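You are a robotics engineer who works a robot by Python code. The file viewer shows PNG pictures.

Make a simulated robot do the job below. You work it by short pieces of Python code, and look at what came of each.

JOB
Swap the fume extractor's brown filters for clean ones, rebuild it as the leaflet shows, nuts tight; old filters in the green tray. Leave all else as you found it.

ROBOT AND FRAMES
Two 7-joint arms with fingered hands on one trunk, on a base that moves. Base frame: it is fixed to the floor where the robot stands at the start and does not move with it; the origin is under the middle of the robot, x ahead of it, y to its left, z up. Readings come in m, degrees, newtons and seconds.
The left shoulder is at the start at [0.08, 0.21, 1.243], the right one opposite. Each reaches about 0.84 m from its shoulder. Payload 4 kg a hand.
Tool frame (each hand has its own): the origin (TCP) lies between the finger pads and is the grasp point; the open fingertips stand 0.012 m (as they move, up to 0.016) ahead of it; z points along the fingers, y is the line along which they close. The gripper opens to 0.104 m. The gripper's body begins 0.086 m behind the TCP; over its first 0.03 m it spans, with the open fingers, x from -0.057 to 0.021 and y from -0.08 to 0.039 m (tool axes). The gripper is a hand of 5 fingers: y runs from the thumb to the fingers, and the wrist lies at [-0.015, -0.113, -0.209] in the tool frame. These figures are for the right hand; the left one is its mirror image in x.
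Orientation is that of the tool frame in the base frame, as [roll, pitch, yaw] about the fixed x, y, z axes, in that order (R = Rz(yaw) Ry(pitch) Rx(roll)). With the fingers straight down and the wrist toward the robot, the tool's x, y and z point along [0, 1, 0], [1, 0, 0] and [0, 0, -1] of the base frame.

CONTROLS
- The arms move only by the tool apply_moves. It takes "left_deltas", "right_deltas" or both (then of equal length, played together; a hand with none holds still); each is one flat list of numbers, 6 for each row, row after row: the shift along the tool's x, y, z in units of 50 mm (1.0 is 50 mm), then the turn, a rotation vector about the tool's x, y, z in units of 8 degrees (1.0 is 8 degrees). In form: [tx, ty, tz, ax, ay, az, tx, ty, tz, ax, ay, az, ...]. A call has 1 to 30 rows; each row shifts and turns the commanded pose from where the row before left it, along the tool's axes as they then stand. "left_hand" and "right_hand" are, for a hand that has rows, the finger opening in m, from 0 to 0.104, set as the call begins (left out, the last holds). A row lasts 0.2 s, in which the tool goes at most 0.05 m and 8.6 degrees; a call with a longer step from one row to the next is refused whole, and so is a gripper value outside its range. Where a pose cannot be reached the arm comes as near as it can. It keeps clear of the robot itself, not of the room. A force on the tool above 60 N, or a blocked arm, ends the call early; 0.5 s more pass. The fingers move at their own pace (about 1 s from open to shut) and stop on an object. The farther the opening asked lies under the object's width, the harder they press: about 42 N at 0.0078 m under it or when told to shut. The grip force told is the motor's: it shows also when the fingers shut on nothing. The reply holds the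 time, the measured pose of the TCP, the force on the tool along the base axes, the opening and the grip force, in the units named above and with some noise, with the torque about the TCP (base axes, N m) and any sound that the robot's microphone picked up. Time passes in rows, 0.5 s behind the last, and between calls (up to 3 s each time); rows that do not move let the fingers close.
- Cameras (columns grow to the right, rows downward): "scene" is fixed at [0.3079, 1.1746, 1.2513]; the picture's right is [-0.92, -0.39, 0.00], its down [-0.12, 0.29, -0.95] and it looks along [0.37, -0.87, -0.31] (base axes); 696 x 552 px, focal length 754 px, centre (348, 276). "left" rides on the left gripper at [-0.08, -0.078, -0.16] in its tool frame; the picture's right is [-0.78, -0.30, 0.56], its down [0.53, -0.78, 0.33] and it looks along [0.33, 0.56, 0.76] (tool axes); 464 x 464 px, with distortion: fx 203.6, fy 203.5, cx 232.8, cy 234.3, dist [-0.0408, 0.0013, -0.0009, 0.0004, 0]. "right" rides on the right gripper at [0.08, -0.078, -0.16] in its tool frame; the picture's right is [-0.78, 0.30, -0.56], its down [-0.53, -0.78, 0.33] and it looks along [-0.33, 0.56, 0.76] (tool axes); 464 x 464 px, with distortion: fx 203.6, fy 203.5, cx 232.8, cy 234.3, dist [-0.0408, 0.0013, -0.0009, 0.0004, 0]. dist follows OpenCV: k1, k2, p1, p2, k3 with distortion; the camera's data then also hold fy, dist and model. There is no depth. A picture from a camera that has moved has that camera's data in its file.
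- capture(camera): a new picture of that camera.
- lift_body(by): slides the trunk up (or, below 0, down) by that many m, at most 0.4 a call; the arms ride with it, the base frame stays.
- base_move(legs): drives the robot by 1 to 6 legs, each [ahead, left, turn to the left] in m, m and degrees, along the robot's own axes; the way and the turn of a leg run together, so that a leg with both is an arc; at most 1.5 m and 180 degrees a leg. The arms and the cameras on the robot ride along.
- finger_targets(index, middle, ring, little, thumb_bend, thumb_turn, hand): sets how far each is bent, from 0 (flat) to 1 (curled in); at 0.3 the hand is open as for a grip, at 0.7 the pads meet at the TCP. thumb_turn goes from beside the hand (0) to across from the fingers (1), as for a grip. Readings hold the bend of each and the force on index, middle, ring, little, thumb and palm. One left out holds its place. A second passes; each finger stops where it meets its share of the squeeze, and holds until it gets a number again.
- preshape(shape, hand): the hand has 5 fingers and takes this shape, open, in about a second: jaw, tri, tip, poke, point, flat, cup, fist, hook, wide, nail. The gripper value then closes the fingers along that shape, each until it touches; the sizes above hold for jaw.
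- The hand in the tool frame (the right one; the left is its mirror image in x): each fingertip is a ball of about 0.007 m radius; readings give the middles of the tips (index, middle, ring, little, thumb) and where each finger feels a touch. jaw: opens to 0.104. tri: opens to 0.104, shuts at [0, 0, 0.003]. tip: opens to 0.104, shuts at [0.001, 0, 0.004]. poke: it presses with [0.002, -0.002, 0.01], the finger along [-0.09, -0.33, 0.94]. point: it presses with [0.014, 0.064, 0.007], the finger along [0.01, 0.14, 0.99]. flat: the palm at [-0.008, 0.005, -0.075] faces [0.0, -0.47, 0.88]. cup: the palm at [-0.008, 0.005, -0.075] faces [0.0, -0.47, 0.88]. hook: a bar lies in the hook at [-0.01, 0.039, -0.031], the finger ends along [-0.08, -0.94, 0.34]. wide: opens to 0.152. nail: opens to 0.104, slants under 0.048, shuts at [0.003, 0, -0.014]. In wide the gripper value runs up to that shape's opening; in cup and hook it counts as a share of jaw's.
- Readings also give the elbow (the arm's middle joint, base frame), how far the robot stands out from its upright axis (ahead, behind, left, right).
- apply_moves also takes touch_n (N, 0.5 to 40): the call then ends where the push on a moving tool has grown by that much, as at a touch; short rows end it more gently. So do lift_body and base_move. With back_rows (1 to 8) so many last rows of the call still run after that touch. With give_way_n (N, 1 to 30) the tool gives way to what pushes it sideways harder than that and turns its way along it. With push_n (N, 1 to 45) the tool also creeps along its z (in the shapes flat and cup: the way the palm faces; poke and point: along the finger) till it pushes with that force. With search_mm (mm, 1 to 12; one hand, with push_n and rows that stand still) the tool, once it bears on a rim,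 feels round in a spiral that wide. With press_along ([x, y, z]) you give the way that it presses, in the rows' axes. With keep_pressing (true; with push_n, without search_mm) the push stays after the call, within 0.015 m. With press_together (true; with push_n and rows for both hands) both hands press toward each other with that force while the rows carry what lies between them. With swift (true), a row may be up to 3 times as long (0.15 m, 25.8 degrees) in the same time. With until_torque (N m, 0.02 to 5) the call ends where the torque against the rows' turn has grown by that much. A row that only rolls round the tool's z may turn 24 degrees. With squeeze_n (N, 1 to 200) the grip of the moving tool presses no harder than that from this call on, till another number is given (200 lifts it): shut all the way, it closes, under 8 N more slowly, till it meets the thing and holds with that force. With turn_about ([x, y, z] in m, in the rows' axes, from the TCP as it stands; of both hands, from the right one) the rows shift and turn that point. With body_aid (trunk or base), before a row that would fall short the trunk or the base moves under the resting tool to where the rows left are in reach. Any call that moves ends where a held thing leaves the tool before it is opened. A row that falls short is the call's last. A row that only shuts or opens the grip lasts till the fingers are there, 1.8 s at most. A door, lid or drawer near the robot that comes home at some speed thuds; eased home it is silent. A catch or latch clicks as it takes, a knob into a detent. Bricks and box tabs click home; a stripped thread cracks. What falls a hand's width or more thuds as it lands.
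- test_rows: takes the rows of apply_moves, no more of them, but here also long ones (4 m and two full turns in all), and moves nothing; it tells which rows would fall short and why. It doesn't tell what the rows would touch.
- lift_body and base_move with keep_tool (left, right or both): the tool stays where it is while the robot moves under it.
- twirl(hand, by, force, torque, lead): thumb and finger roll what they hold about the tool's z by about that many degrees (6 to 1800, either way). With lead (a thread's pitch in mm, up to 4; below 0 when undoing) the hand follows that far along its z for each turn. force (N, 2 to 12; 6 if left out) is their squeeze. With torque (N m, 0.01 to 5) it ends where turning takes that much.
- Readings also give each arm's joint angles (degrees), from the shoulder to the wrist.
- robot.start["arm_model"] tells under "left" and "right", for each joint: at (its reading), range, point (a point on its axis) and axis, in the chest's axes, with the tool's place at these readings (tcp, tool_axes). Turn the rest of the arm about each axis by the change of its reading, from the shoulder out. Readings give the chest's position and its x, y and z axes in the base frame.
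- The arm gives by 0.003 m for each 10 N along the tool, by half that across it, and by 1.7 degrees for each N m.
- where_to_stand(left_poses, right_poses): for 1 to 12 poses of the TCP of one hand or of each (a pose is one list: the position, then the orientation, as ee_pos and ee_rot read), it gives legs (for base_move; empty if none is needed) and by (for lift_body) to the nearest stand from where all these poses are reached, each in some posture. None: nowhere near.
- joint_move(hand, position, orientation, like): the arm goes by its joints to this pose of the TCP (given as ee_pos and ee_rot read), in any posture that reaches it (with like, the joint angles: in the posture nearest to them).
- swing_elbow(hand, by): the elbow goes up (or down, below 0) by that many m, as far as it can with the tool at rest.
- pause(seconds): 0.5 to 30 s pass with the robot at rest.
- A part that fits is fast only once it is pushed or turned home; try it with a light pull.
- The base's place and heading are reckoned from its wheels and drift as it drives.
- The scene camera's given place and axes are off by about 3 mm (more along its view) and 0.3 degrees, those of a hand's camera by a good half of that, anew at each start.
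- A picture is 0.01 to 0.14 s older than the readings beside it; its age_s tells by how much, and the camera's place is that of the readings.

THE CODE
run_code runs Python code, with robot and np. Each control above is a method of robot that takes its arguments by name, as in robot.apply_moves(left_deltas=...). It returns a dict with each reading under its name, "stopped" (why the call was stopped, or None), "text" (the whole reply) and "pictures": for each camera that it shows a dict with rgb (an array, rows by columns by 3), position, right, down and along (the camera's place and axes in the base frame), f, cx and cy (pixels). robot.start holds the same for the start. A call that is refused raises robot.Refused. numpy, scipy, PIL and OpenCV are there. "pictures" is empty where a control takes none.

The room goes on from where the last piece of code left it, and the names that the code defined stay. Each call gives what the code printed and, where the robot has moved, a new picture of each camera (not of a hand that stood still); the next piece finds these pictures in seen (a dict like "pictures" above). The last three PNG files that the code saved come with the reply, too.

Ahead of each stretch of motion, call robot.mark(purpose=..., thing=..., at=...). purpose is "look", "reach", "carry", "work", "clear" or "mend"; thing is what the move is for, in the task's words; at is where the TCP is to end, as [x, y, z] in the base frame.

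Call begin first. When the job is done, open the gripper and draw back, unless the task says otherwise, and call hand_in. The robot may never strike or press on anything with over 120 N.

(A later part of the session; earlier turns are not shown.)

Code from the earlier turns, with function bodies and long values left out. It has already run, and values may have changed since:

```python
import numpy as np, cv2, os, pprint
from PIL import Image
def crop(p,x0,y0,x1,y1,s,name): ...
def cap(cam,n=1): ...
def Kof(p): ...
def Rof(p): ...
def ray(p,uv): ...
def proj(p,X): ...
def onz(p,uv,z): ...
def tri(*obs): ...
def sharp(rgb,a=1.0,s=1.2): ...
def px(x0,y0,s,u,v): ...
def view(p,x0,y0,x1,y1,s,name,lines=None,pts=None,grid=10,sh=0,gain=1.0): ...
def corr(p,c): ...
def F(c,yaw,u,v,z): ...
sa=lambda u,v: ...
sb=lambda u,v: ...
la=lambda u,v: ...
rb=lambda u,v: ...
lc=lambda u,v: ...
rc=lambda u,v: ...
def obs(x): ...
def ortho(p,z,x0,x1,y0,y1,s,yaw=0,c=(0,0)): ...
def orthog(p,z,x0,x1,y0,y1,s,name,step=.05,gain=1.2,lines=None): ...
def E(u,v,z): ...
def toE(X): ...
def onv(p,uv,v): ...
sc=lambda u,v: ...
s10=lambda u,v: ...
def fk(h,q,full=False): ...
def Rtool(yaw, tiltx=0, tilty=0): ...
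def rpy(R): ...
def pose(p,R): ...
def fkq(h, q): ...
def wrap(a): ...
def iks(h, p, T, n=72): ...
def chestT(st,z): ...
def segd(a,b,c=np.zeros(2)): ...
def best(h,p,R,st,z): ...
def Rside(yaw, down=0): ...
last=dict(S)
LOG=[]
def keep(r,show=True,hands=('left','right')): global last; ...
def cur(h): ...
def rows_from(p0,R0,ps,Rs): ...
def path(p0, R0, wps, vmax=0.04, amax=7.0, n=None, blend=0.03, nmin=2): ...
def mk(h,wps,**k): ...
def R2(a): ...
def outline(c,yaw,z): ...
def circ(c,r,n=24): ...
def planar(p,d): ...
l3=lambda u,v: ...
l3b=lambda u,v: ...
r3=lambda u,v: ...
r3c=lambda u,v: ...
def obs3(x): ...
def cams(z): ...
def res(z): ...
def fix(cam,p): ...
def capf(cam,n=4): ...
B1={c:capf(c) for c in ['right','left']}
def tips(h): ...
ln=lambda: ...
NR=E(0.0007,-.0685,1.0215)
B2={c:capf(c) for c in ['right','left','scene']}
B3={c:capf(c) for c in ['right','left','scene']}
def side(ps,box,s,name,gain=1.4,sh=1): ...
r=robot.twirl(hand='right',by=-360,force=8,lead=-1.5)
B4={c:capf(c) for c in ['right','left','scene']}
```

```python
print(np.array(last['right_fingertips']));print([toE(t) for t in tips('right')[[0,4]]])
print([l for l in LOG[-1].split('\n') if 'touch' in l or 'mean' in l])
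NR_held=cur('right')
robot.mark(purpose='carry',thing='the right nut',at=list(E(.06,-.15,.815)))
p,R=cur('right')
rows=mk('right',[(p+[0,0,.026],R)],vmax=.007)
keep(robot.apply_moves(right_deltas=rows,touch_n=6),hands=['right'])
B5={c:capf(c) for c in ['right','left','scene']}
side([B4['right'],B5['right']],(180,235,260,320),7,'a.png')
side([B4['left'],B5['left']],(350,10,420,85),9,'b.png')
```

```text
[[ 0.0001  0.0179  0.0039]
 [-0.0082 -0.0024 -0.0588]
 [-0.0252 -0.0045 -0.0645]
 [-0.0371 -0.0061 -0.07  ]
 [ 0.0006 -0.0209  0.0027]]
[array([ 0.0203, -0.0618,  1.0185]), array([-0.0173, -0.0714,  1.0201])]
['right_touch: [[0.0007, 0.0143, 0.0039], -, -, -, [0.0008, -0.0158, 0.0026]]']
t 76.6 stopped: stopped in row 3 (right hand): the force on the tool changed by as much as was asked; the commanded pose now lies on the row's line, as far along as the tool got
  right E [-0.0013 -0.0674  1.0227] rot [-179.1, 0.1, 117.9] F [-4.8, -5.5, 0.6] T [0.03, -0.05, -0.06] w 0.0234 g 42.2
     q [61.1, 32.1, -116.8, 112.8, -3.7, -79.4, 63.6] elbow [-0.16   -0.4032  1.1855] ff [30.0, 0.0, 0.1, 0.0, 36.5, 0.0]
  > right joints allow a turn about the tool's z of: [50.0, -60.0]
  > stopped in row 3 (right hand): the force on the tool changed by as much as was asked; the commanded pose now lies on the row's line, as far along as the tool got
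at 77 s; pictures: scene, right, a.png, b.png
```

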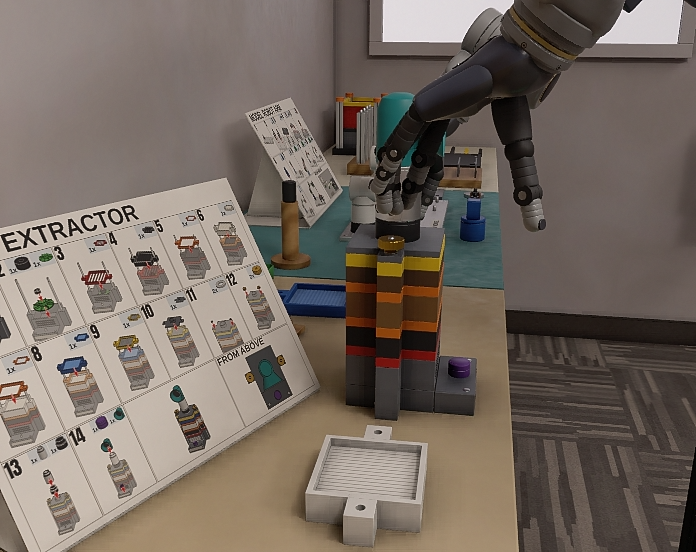

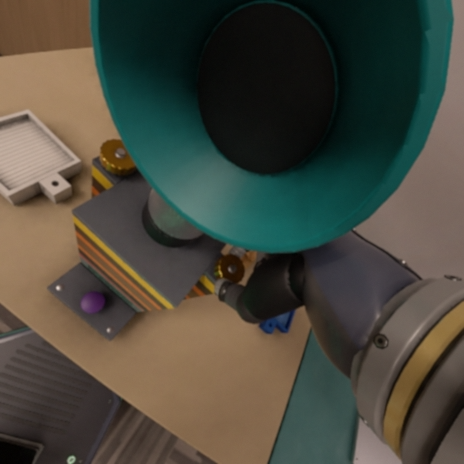

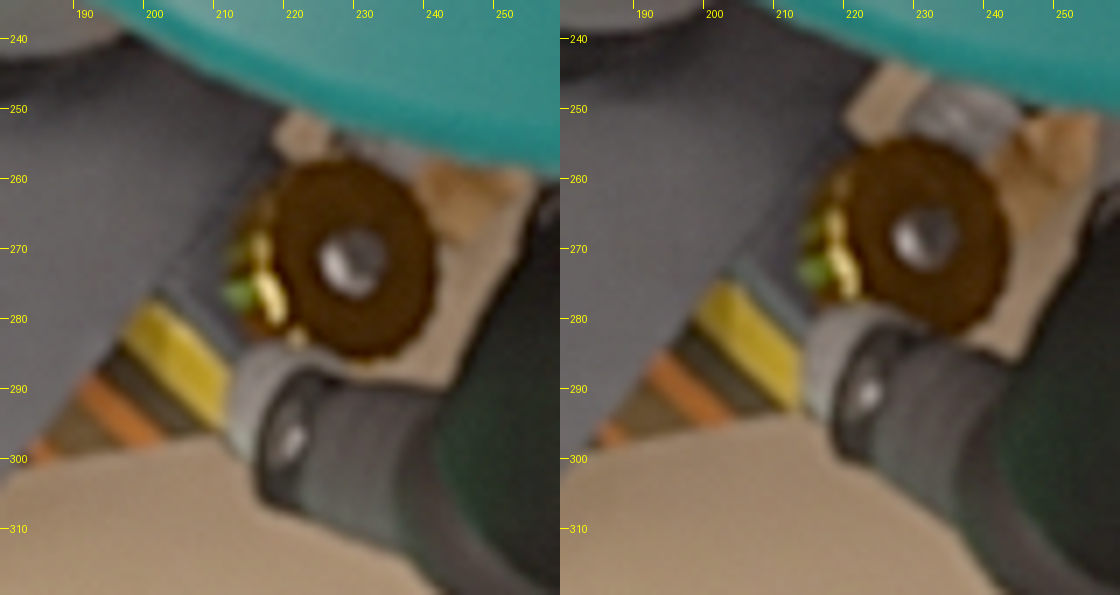

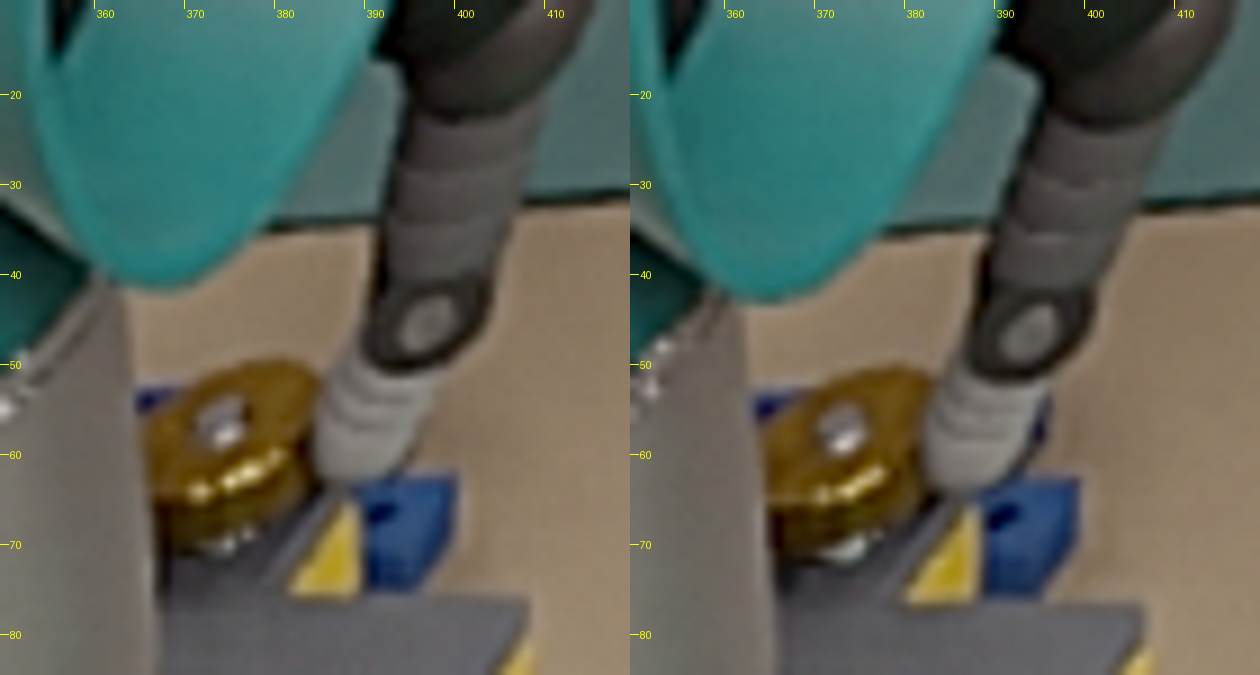

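```python
print(last['chest position'],np.array(last['right_fingertips'])[[0,4]])
p,R=cur('right')
rows=mk('right',[(p+[-.0008,-.0009,.004],R),(p+[-.0008,-.0009,.027],R)],vmax=.005,blend=.002)
keep(robot.apply_moves(right_deltas=rows,squeeze_n=12,give_way_n=2),hands=['right'])
print(last['chest position'],np.array(last['right_fingertips'])[[0,4]])
B6={c:capf(c) for c in ['right','left','scene']}
side([B5['right'],B6['right']],(180,235,260,320),7,'a.png')
side([B5['left'],B6['left']],(350,10,420,85),9,'b.png')
```

```text
[0.2346, 0.1509, 1.4327] [[-0.0002  0.0213  0.0032]
 [ 0.0013 -0.0155  0.0019]]
t 78.4 stopped: stopped in row 7 (right hand): the held thing left the tool; the commanded pose is now the measured one
  right E [-0.0004 -0.0667  1.0399] rot [179.1, -0.3, 117.9] F [-0.7, -0.2, 0.0] T [0.02, -0.04, -0.01] w 0.0019 g 0.0
     q [61.6, 32.5, -116.9, 116.2, -4.7, -81.4, 63.7] elbow [-0.1585 -0.4054  1.1827] ff [0.1, 0.1, 0.0, 0.0, 0.1, 0.1]
  > right joints allow a turn about the tool's z of: [50.0, -70.0]
  > stopped in row 7 (right hand): the held thing left the tool; the commanded pose is now the measured one
[0.2352, 0.1518, 1.433] [[ 0.0007  0.0071  0.004 ]
 [ 0.0001 -0.0099  0.0038]]
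at 78 s; pictures: scene, right, a.png, b.png
```

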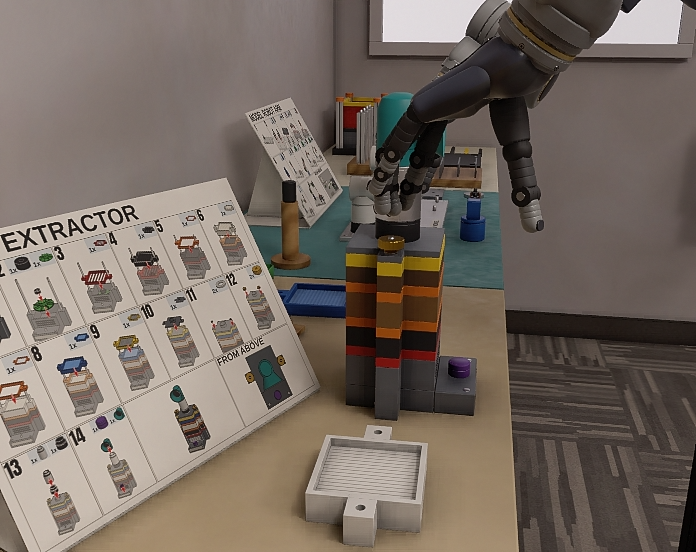

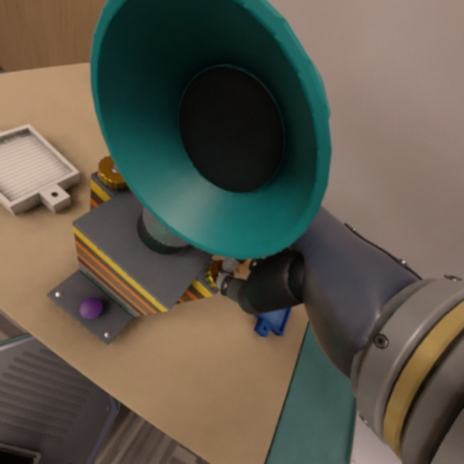

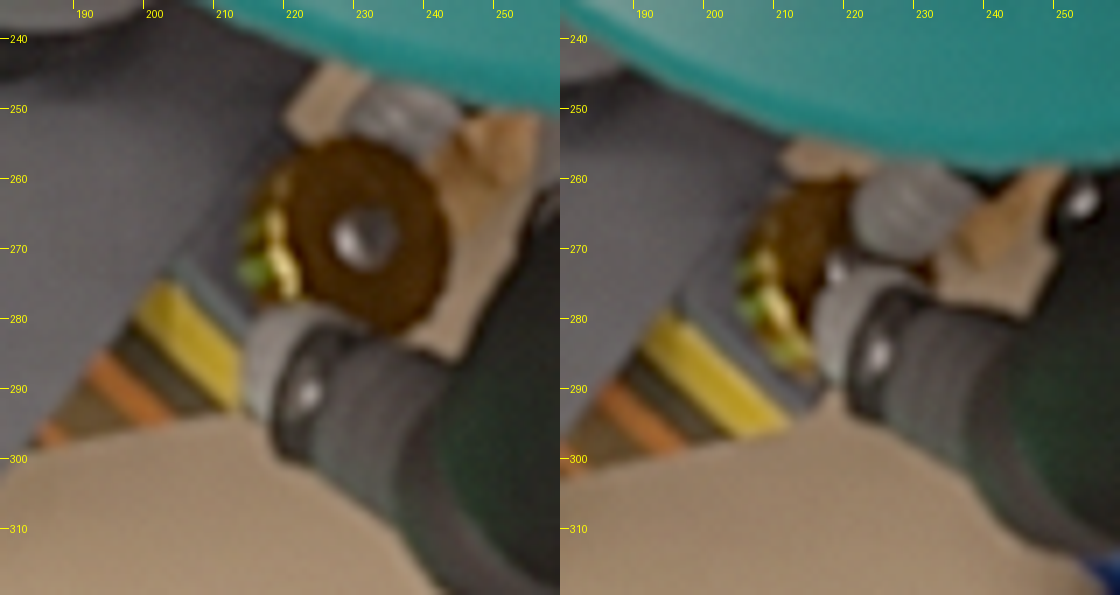

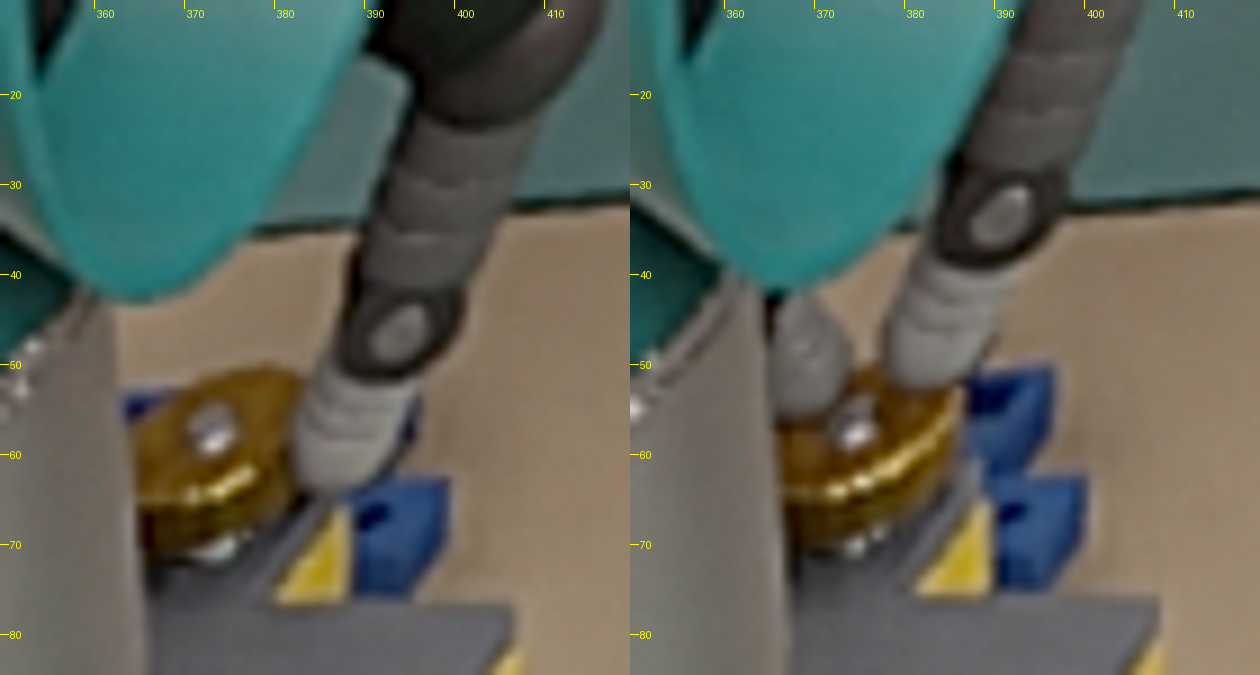

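```python
NR=E(0.0016,-.0672,1.0208)
robot.mark(purpose='mend',thing='the right nut',at=list(NR))
p,R=cur('right')
ps,Rs=path(p,R,[(NR+[0,0,.018],Rtool(25))],n=4);ps2,Rs2=path(ps[-1],Rs[-1],[(NR,Rtool(25))],vmax=.008)
keep(robot.apply_moves(right_deltas=rows_from(p,R,ps+ps2,Rs+Rs2),right_hand=.042,touch_n=5),hands=['right'])
B7={c:capf(c) for c in ['right','left','scene']}
side([B2['right'],B7['right']],(200,240,260,310),10,'a.png')
side([B2['left'],B7['left']],(355,35,410,85),11,'b.png')
side([B2['left'],B7['left']],(290,0,420,150),4.5,'c.png')
```

```text
t 80.4 stopped: None
  right E [ 0.0006 -0.0683  1.0213] rot [179.8, -0.1, 127.9] F [-0.3, -0.1, -0.1] T [0.02, 0.01, 0.02] w 0.0416 g 0.1
     q [64.0, 38.0, -120.1, 113.8, 1.3, -70.3, 58.0] elbow [-0.1491 -0.4235  1.2022] ff [0.0, 0.1, 0.0, 0.1, 0.0, 0.0]
  > right joints allow a turn about the tool's z of: [70.0, -60.0]
at 80 s; pictures: scene, right, a.png, b.png, c.png
```

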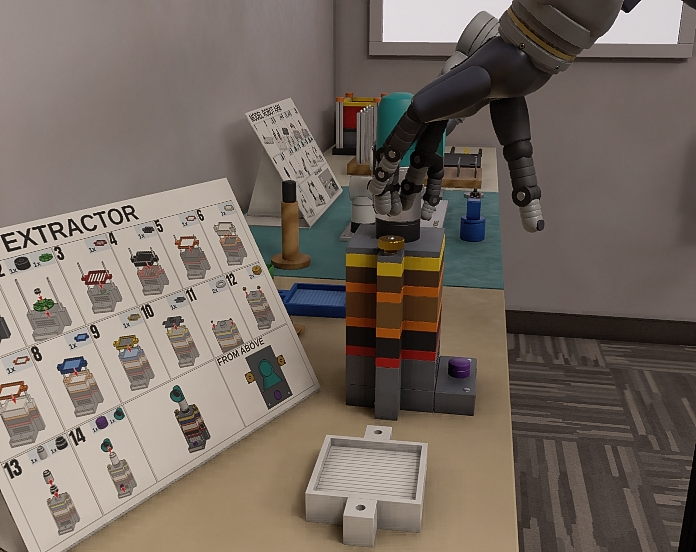

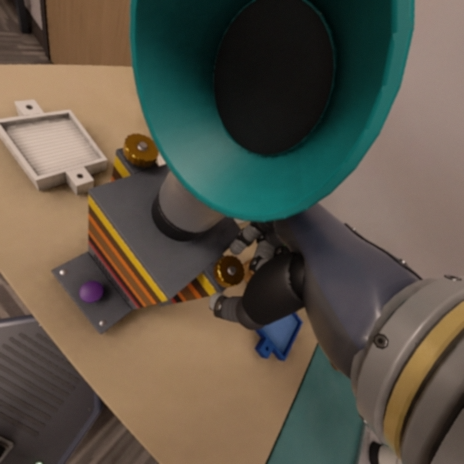

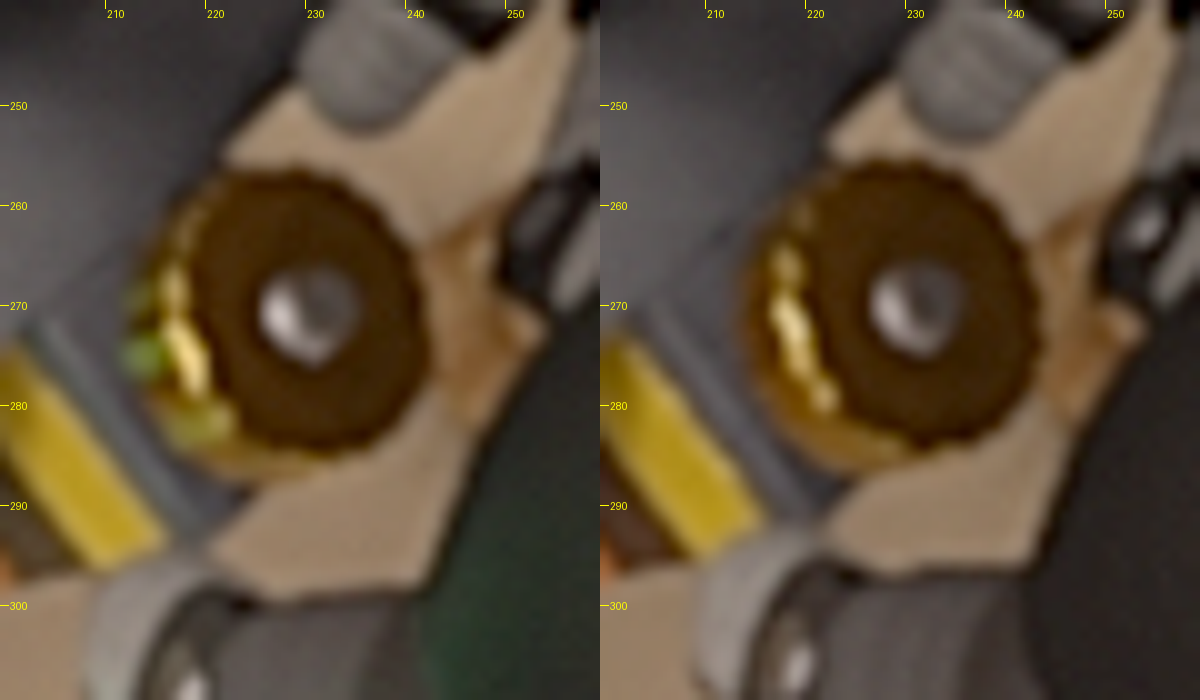

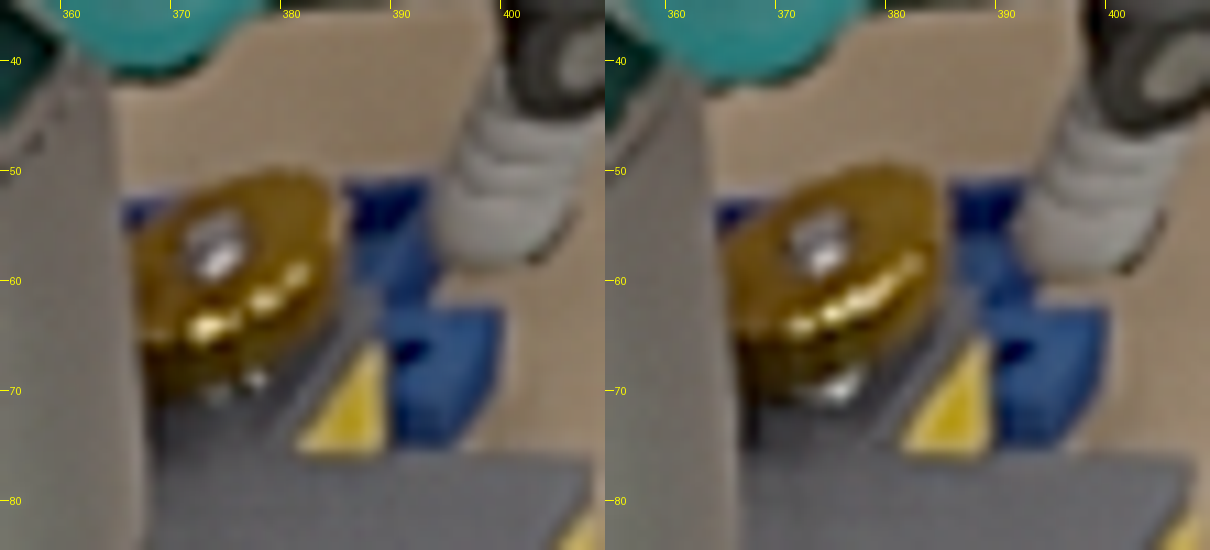

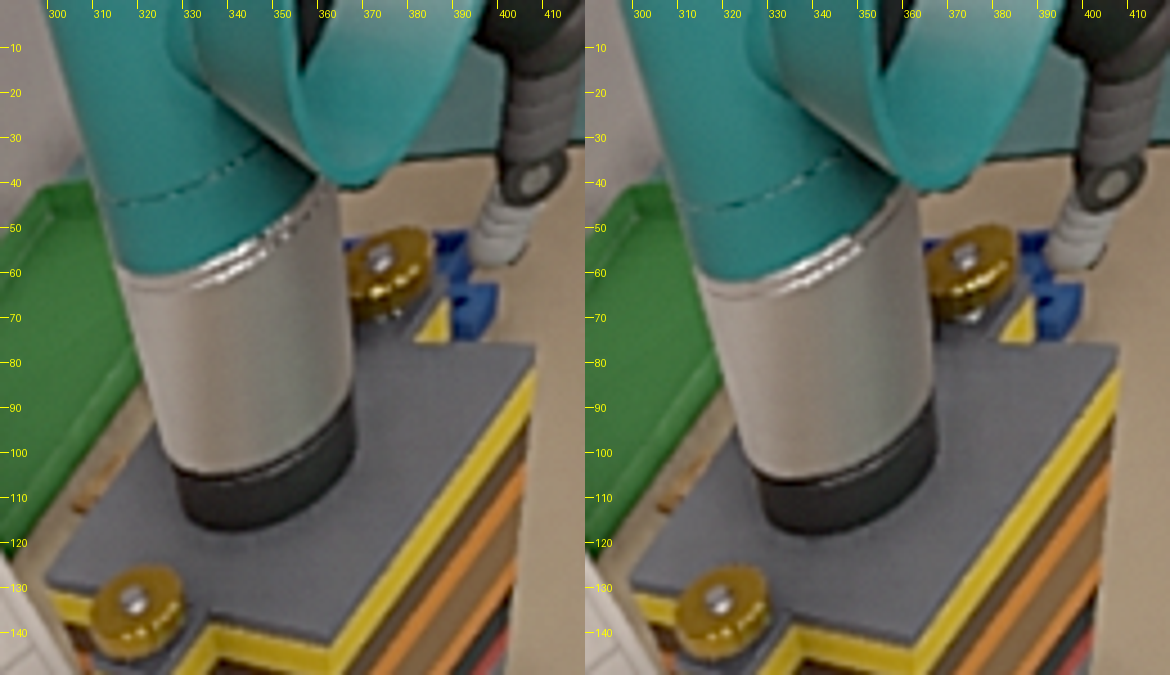

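```python
def shift(pa,pb,box):
    x0,y0,x1,y1=box
    a=cv2.cvtColor(pa['rgb'],cv2.COLOR_RGB2GRAY).astype(np.float32);b=cv2.cvtColor(pb['rgb'],cv2.COLOR_RGB2GRAY).astype(np.float32)
    W=np.array([[1,0,x0],[0,1,y0]],np.float32)
    try: cc,W=cv2.findTransformECC(a[y0:y1,x0:x1].copy(),b,W,cv2.MOTION_TRANSLATION,(3,100,1e-6),None,1)
    except Exception as e: return None
    return np.round([W[0,2]-x0,W[1,2]-y0,cc],2)
boxes={'lid corner':(350,130,375,152),'nutL':(305,120,336,148),'black':(325,95,372,121),'hood bot':(310,40,350,70),'cone':(350,15,385,44),'panel':(385,155,432,190),'white':(260,220,338,297)}
for nm,B in [('B1',B1),('B3',B3),('B4',B4),('B5',B5),('B6',B6),('B7',B7)]:
    print(nm,{k:tuple(shift(B2['left'],B['left'],b)[:2]) for k,b in boxes.items()})
side([B2['scene'],B4['scene'],B7['scene']],(365,80,455,262),4.5,'a.png',sh=0)
side([B2['right'],B7['right']],(120,150,260,290),4.5,'b.png')
```

```text
B1 {'lid corner': (np.float64(0.11), np.float64(0.04)), 'nutL': (np.float64(0.09), np.float64(0.04)), 'black': (np.float64(0.09), np.float64(0.04)), 'hood bot': (np.float64(-0.08), np.float64(0.18)), 'cone': (np.float64(-0.1), np.float64(-0.24)), 'panel': (np.float64(0.1), np.float64(0.03)), 'white': (np.float64(0.06), np.float64(0.01))}
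B3 {'lid corner': (np.float64(-0.07), np.float64(0.1)), 'nutL': (np.float64(-0.01), np.float64(0.05)), 'black': (np.float64(0.04), np.float64(0.06)), 'hood bot': (np.float64(-0.13), np.float64(0.11)), 'cone': (np.float64(-0.37), np.float64(-0.38)), 'panel': (np.float64(-0.02), np.float64(0.02)), 'white': (np.float64(-0.02), np.float64(0.02))}
B4 {'lid corner': (np.float64(-0.01), np.float64(0.07)), 'nutL': (np.float64(0.06), np.float64(0.04)), 'black': (np.float64(-0.74), np.float64(0.93)), 'hood bot': (np.float64(-0.78), np.float64(1.19)), 'cone': (np.float64(-1.07), np.float64(0.17)), 'panel': (np.float64(0.15), np.float64(-0.09)), 'white': (np.float64(0.05), np.float64(-0.01))}
B5 {'lid corner': (np.float64(-1.17), np.float64(0.47)), 'nutL': (np.float64(-0.76), np.float64(0.43)), 'black': (np.float64(-1.8), np.float64(1.47)), 'hood bot': (np.float64(-2.19), np.float64(2.19)), 'cone': (np.float64(-3.07), np.float64(1.3)), 'panel': (np.float64(-0.72), np.float64(0.14)), 'white': (np.float64(-0.42), np.float64(0.06))}
B6 {'lid corner': (np.float64(0.12), np.float64(0.08)), 'nutL': (np.float64(0.18), np.float64(0.07)), 'black': (np.float64(-0.68), np.float64(0.86)), 'hood bot': (np.float64(-0.64), np.float64(1.07)), 'cone': (np.float64(-1.38), np.float64(0.4)), 'panel': (np.float64(0.21), np.float64(-0.06)), 'white': (np.float64(0.09), np.float64(0.04))}
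B7 {'lid corner': (np.float64(-0.2), np.float64(0.12)), 'nutL': (np.float64(-0.03), np.float64(0.1)), 'black': (np.float64(-0.8), np.float64(0.97)), 'hood bot': (np.float64(-1.01), np.float64(1.31)), 'cone': (np.float64(-0.99), np.float64(0.74)), 'panel': (np.float64(0.03), np.float64(-0.02)), 'white': (np.float64(0.0), np.float64(-0.01))}
at 80 s; pictures: a.png, b.png
```

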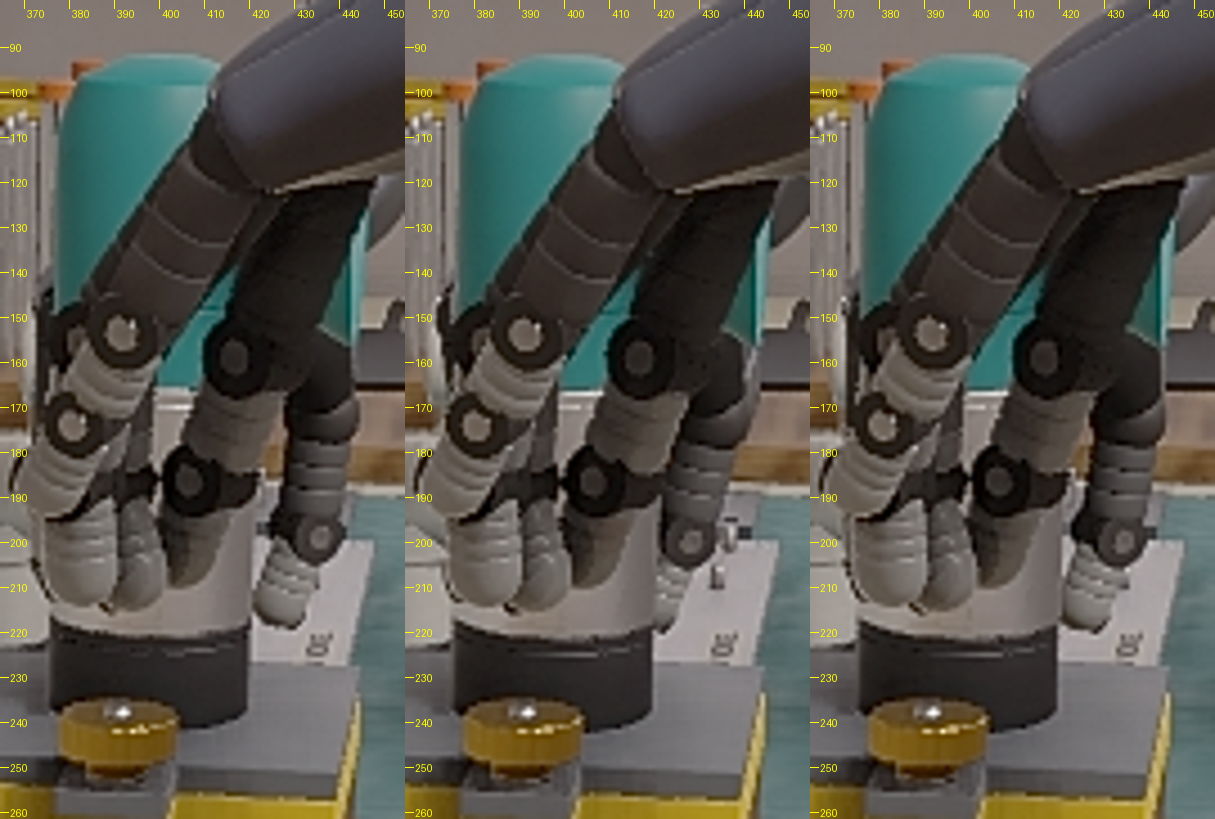

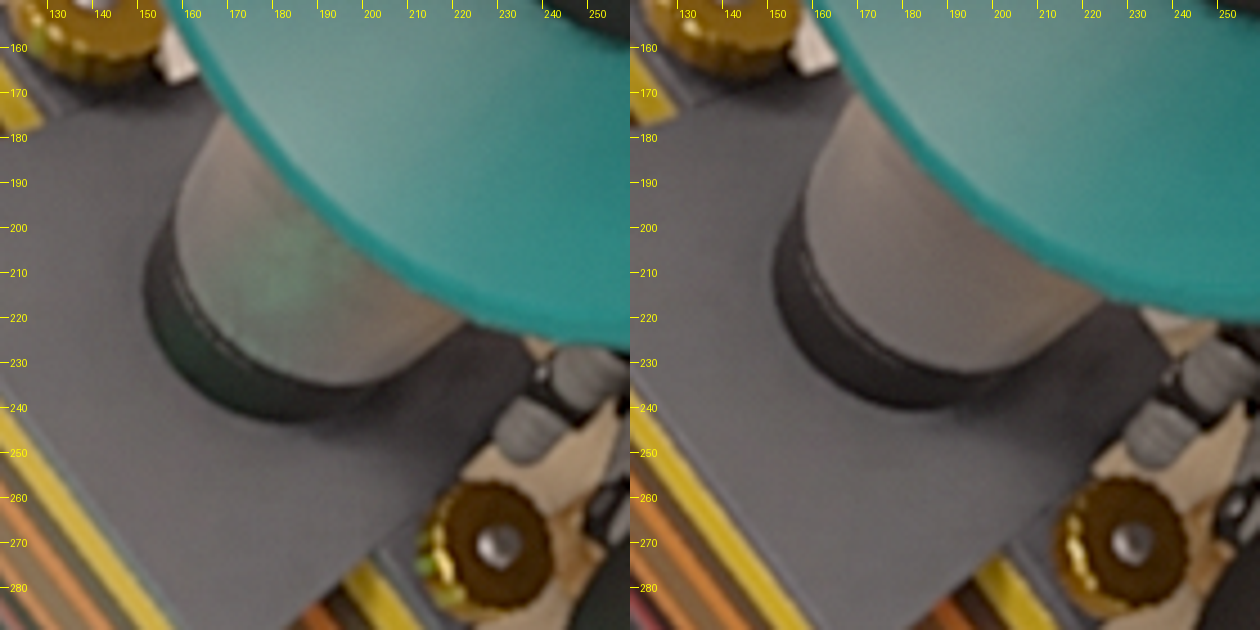

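```python
SS=cap('scene',10)
view(SS,20,420,150,545,9,'a.png',grid=0,sh=0.6)
view(SS,150,255,290,375,9,'b.png',grid=0,sh=0.6)
view(SS,150,335,310,465,8,'c.png',grid=0,sh=0.6)
```

```text
at 80 s; pictures: a.png, b.png, c.png
```

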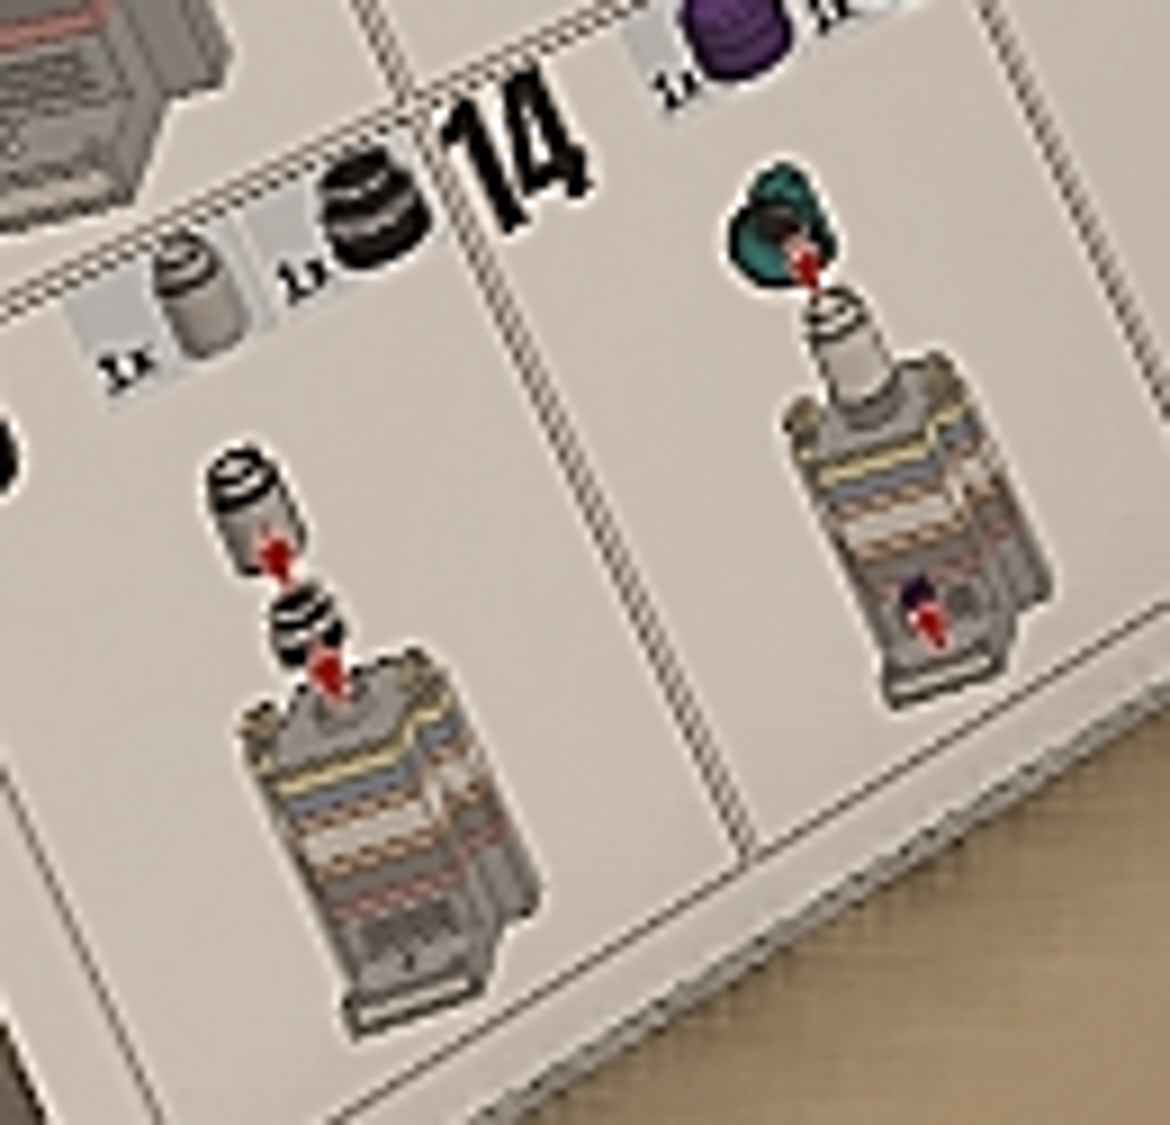

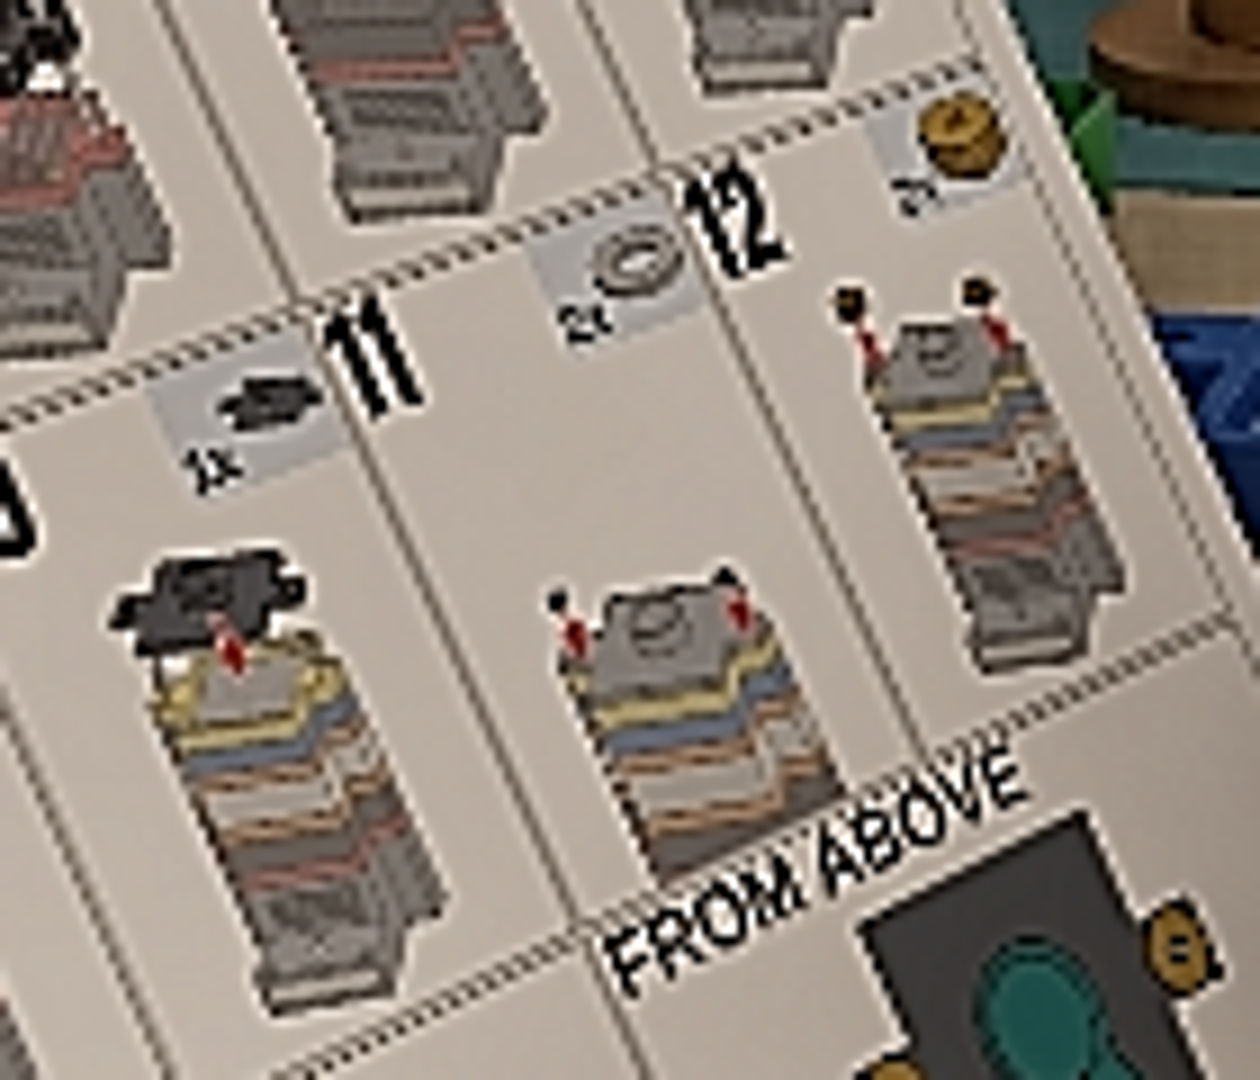

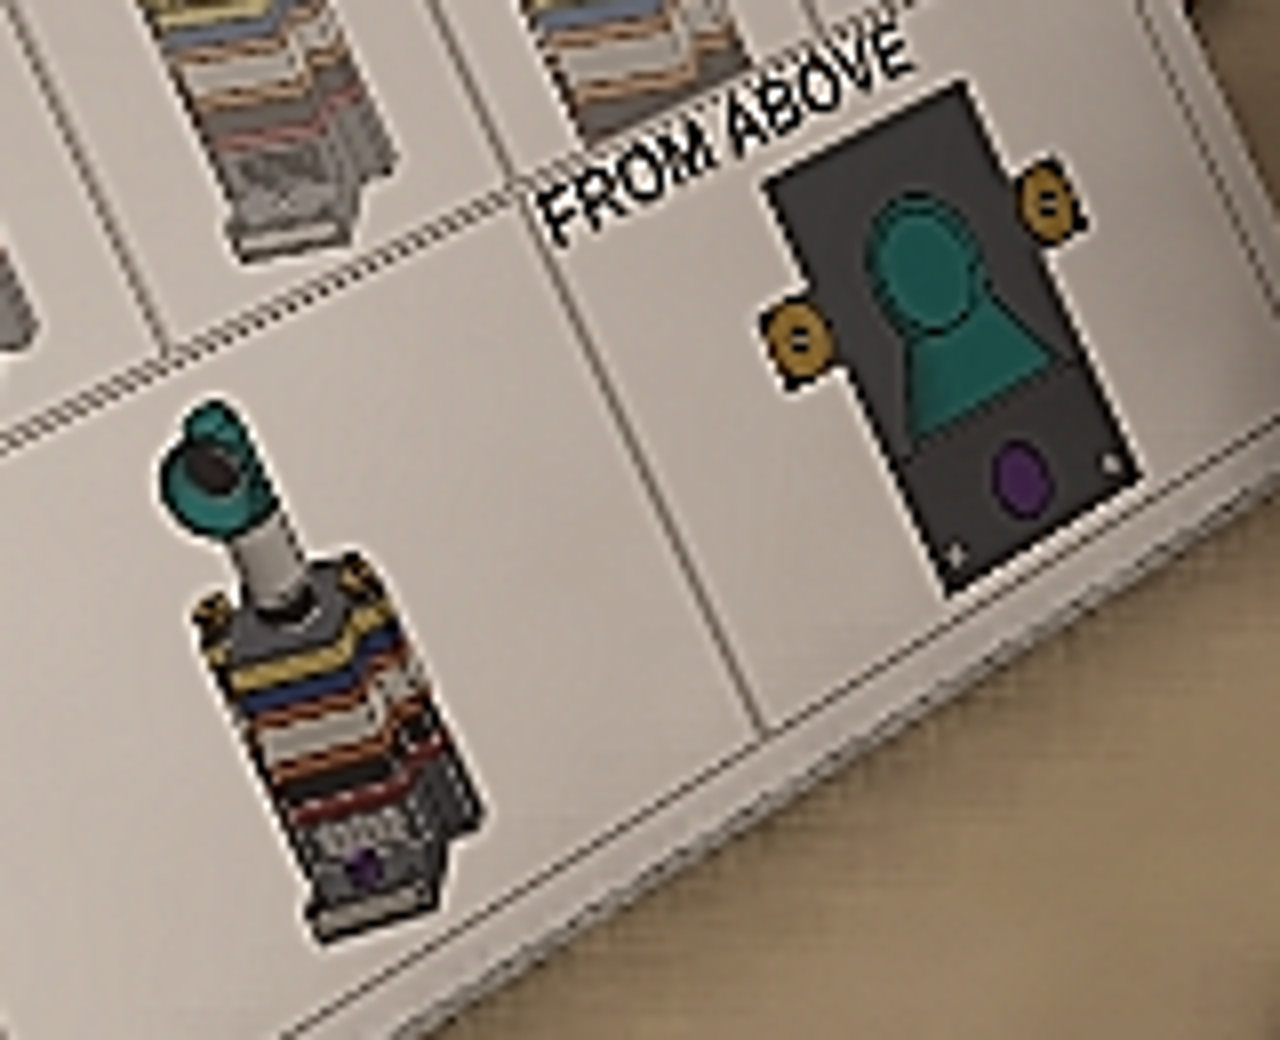

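```python
p=B2['left'];J=np.array([(proj(p,E(*(np.array([0,0,1.02])+d)))-proj(p,E(0,0,1.02)))[0]/.001 for d in np.eye(3)*.001]).T
print('duct shift (u,v)',np.linalg.solve(J[:,:2],[-.72,.88]))
def mk2(wl,wr,dl=0,dr=0,**k):
    # rows for both hands, padded to equal length; dl/dr rows of delay
    rl=[0.]*6*dl+mk('left',wl,**k);rr=[0.]*6*dr+mk('right',wr,**k);n=max(len(rl),len(rr))
    return dict(left_deltas=rl+[0.]*(n-len(rl)),right_deltas=rr+[0.]*(n-len(rr)))
DG=E(0.001,.0018,1.14);RDG=Rtool(-88)
robot.mark(purpose='reach',thing='the duct with its hood',at=list(DG))
keep(robot.preshape(shape='tri',hand='left'),hands=['left'])
print(np.array(last['left_fingertips']))
pr_,Rr_=cur('right')
mv=mk2([(E(-.03,.13,1.225),Rtool(-65)),(DG+[0,0,.085],RDG),(DG,RDG)],[(pr_+[0,0,.025],Rr_),(E(-.015,-.165,1.06),Rtool(20))],vmax=.032)
print(len(mv['left_deltas'])/6,robot.test_rows(**mv)['text'])
```

```text
duct shift (u,v) [0.0001 0.0016]
t 81.3 stopped: None
  left E [-0.0805  0.2849  1.1108] rot [179.8, -0.2, 78.3] F [-1.2, -1.2, 0.0] T [0.0, 0.0, 0.05] w 0.1021 g 0.1
     q [96.9, 35.0, -81.5, 113.2, 60.3, -83.3, -35.2] elbow [-0.4433  0.2914  1.1851] ff [0.0, 0.0, 0.0, 0.1, 0.0, 0.0]
[[-0.0076  0.058   0.0034]
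 [ 0.0084  0.0592  0.0035]
 [ 0.0248 -0.0076 -0.0528]
 [ 0.0362 -0.0087 -0.0572]
 [ 0.0002 -0.0589  0.002 ]]
15.0 every row is in reach
left fingertips at the last pose, as now bent (base frame): [[0.604, 0.262, 1.136], [0.621, 0.265, 1.135], [0.619, 0.333, 1.192], [0.629, 0.338, 1.196], [0.582, 0.377, 1.137]]
right fingertips at the last pose, as now bent (base frame): [[0.642, 0.17, 1.056], [0.621, 0.145, 1.107], [0.627, 0.13, 1.115], [0.632, 0.121, 1.122], [0.595, 0.139, 1.057]]
at 81 s; pictures: scene
```

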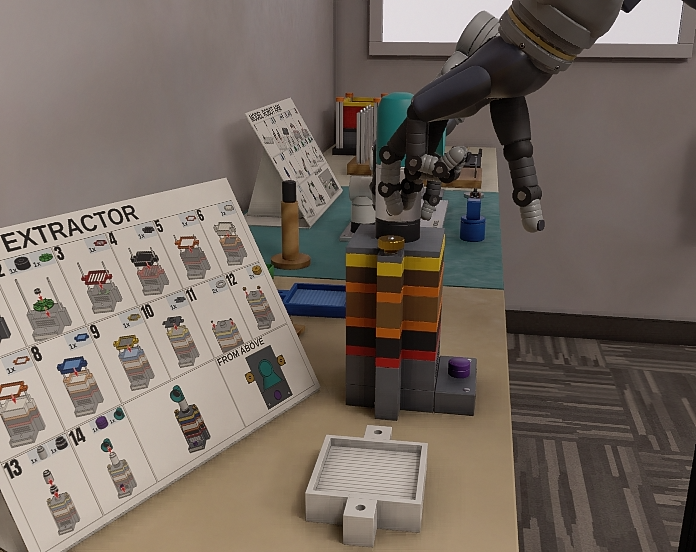

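```python
Sx=capf('scene',3)
view(Sx,360,80,560,250,6,'a.png',pts=tips('left'),gain=1.6)
def ontool(p,uv,h,axis,val):
    o,d=ray(p,uv);P,R=cur(h);o=R.T@(o-P);d=R.T@d;return o+d*(val-o[axis])/d[axis]
```

```text
at 81 s; pictures: a.png
```

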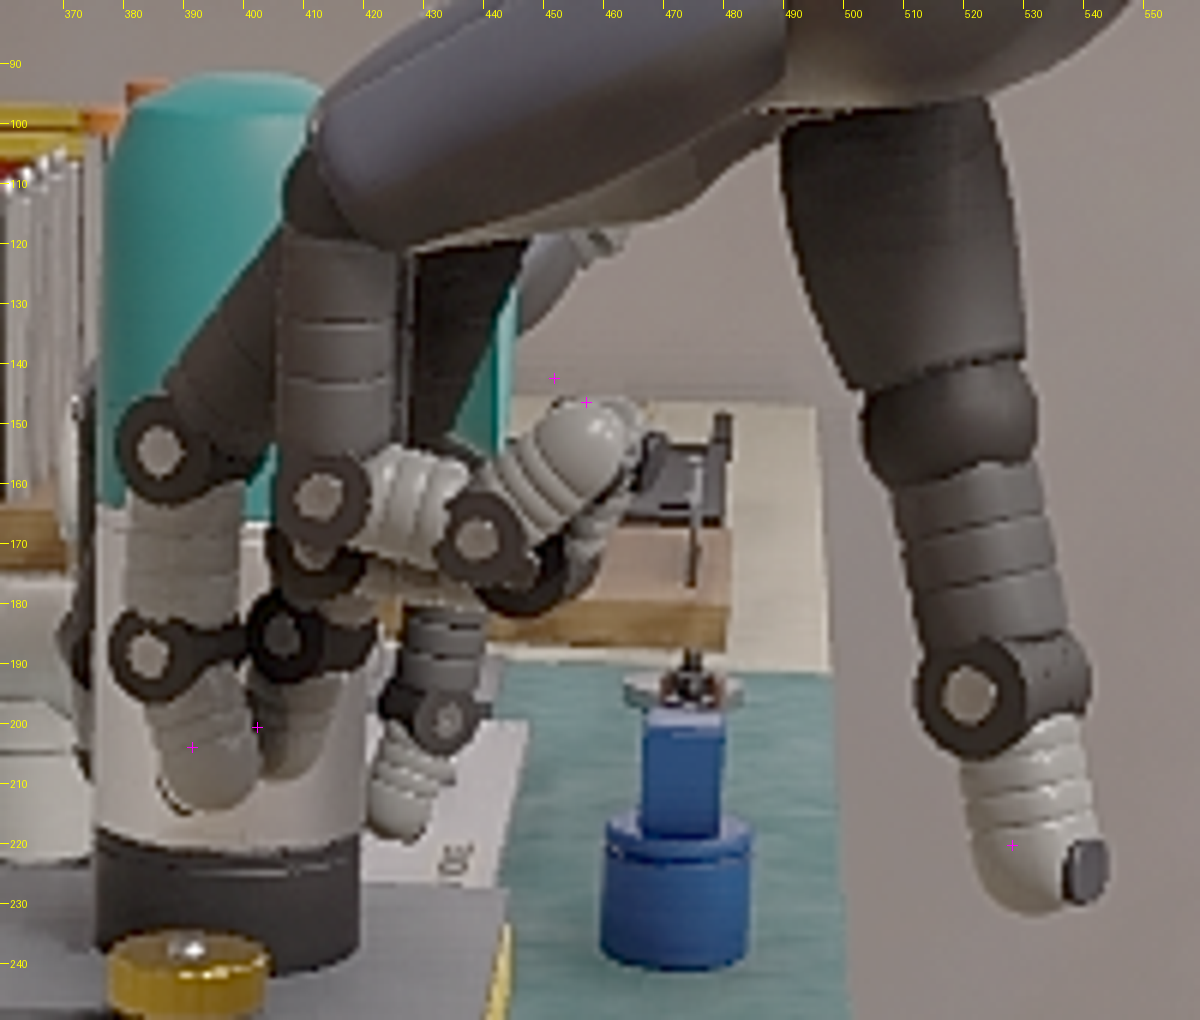

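```python
DG=E(0.001,.0016,1.154)
robot.mark(purpose='reach',thing='the duct with its hood',at=list(DG))
pr_,Rr_=cur('right')
mv=mk2([(E(-.03,.13,1.22),Rtool(-65)),(DG+[0,0,.068],RDG),(DG+[0,0,.012],RDG)],[(pr_+[0,0,.025],Rr_),(E(-.015,-.165,1.06),Rtool(20))],vmax=.032,blend=.025)
keep(robot.apply_moves(**mv,left_hand=.08))
D1={c:capf(c) for c in ['right','left','scene']}
hood=lambda c=(0,.0016):[circ(E(c[0],c[1],1.1768),.022),circ(E(c[0],c[1],1.15),.027),circ(E(c[0],c[1],1.0062),.027)]
view(D1['left'],120,170,340,390,4.5,'a.png',lines=ln()+hood(),pts=tips('left'),gain=1.3,sh=1)
view(D1['scene'],340,0,480,200,5,'b.png',lines=hood(),pts=tips('left'),gain=1.5)
```

```text
t 85.4 stopped: None
  left E [0.0029 0.0012 1.1656] rot [-179.8, 0.1, 14.9] F [-0.3, 1.0, 0.6] T [0.0, -0.02, 0.03] w 0.0801 g 0.1
     q [26.2, 58.2, -70.4, 94.1, 83.3, -82.0, -43.0] elbow [-0.1825  0.3162  1.2692] ff [0.0, 0.0, 0.0, 0.0, 0.0, 0.1]
  right E [-0.0148 -0.1651  1.0575] rot [179.9, -0.2, 123.0] F [-0.8, -0.4, -0.4] T [-0.04, 0.04, -0.03] w 0.0416 g 0.1
     q [85.9, 53.5, -132.0, 128.5, 5.1, -66.0, 60.3] elbow [-0.1957 -0.5099  1.2694] ff [0.0, 0.1, 0.0, 0.0, 0.0, 0.0]
  > left joints allow a turn about the tool's z of: [140.0, -110.0]
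  > right joints allow a turn about the tool's z of: [100.0, -50.0]
at 85 s; pictures: scene, right, left, a.png, b.png
```

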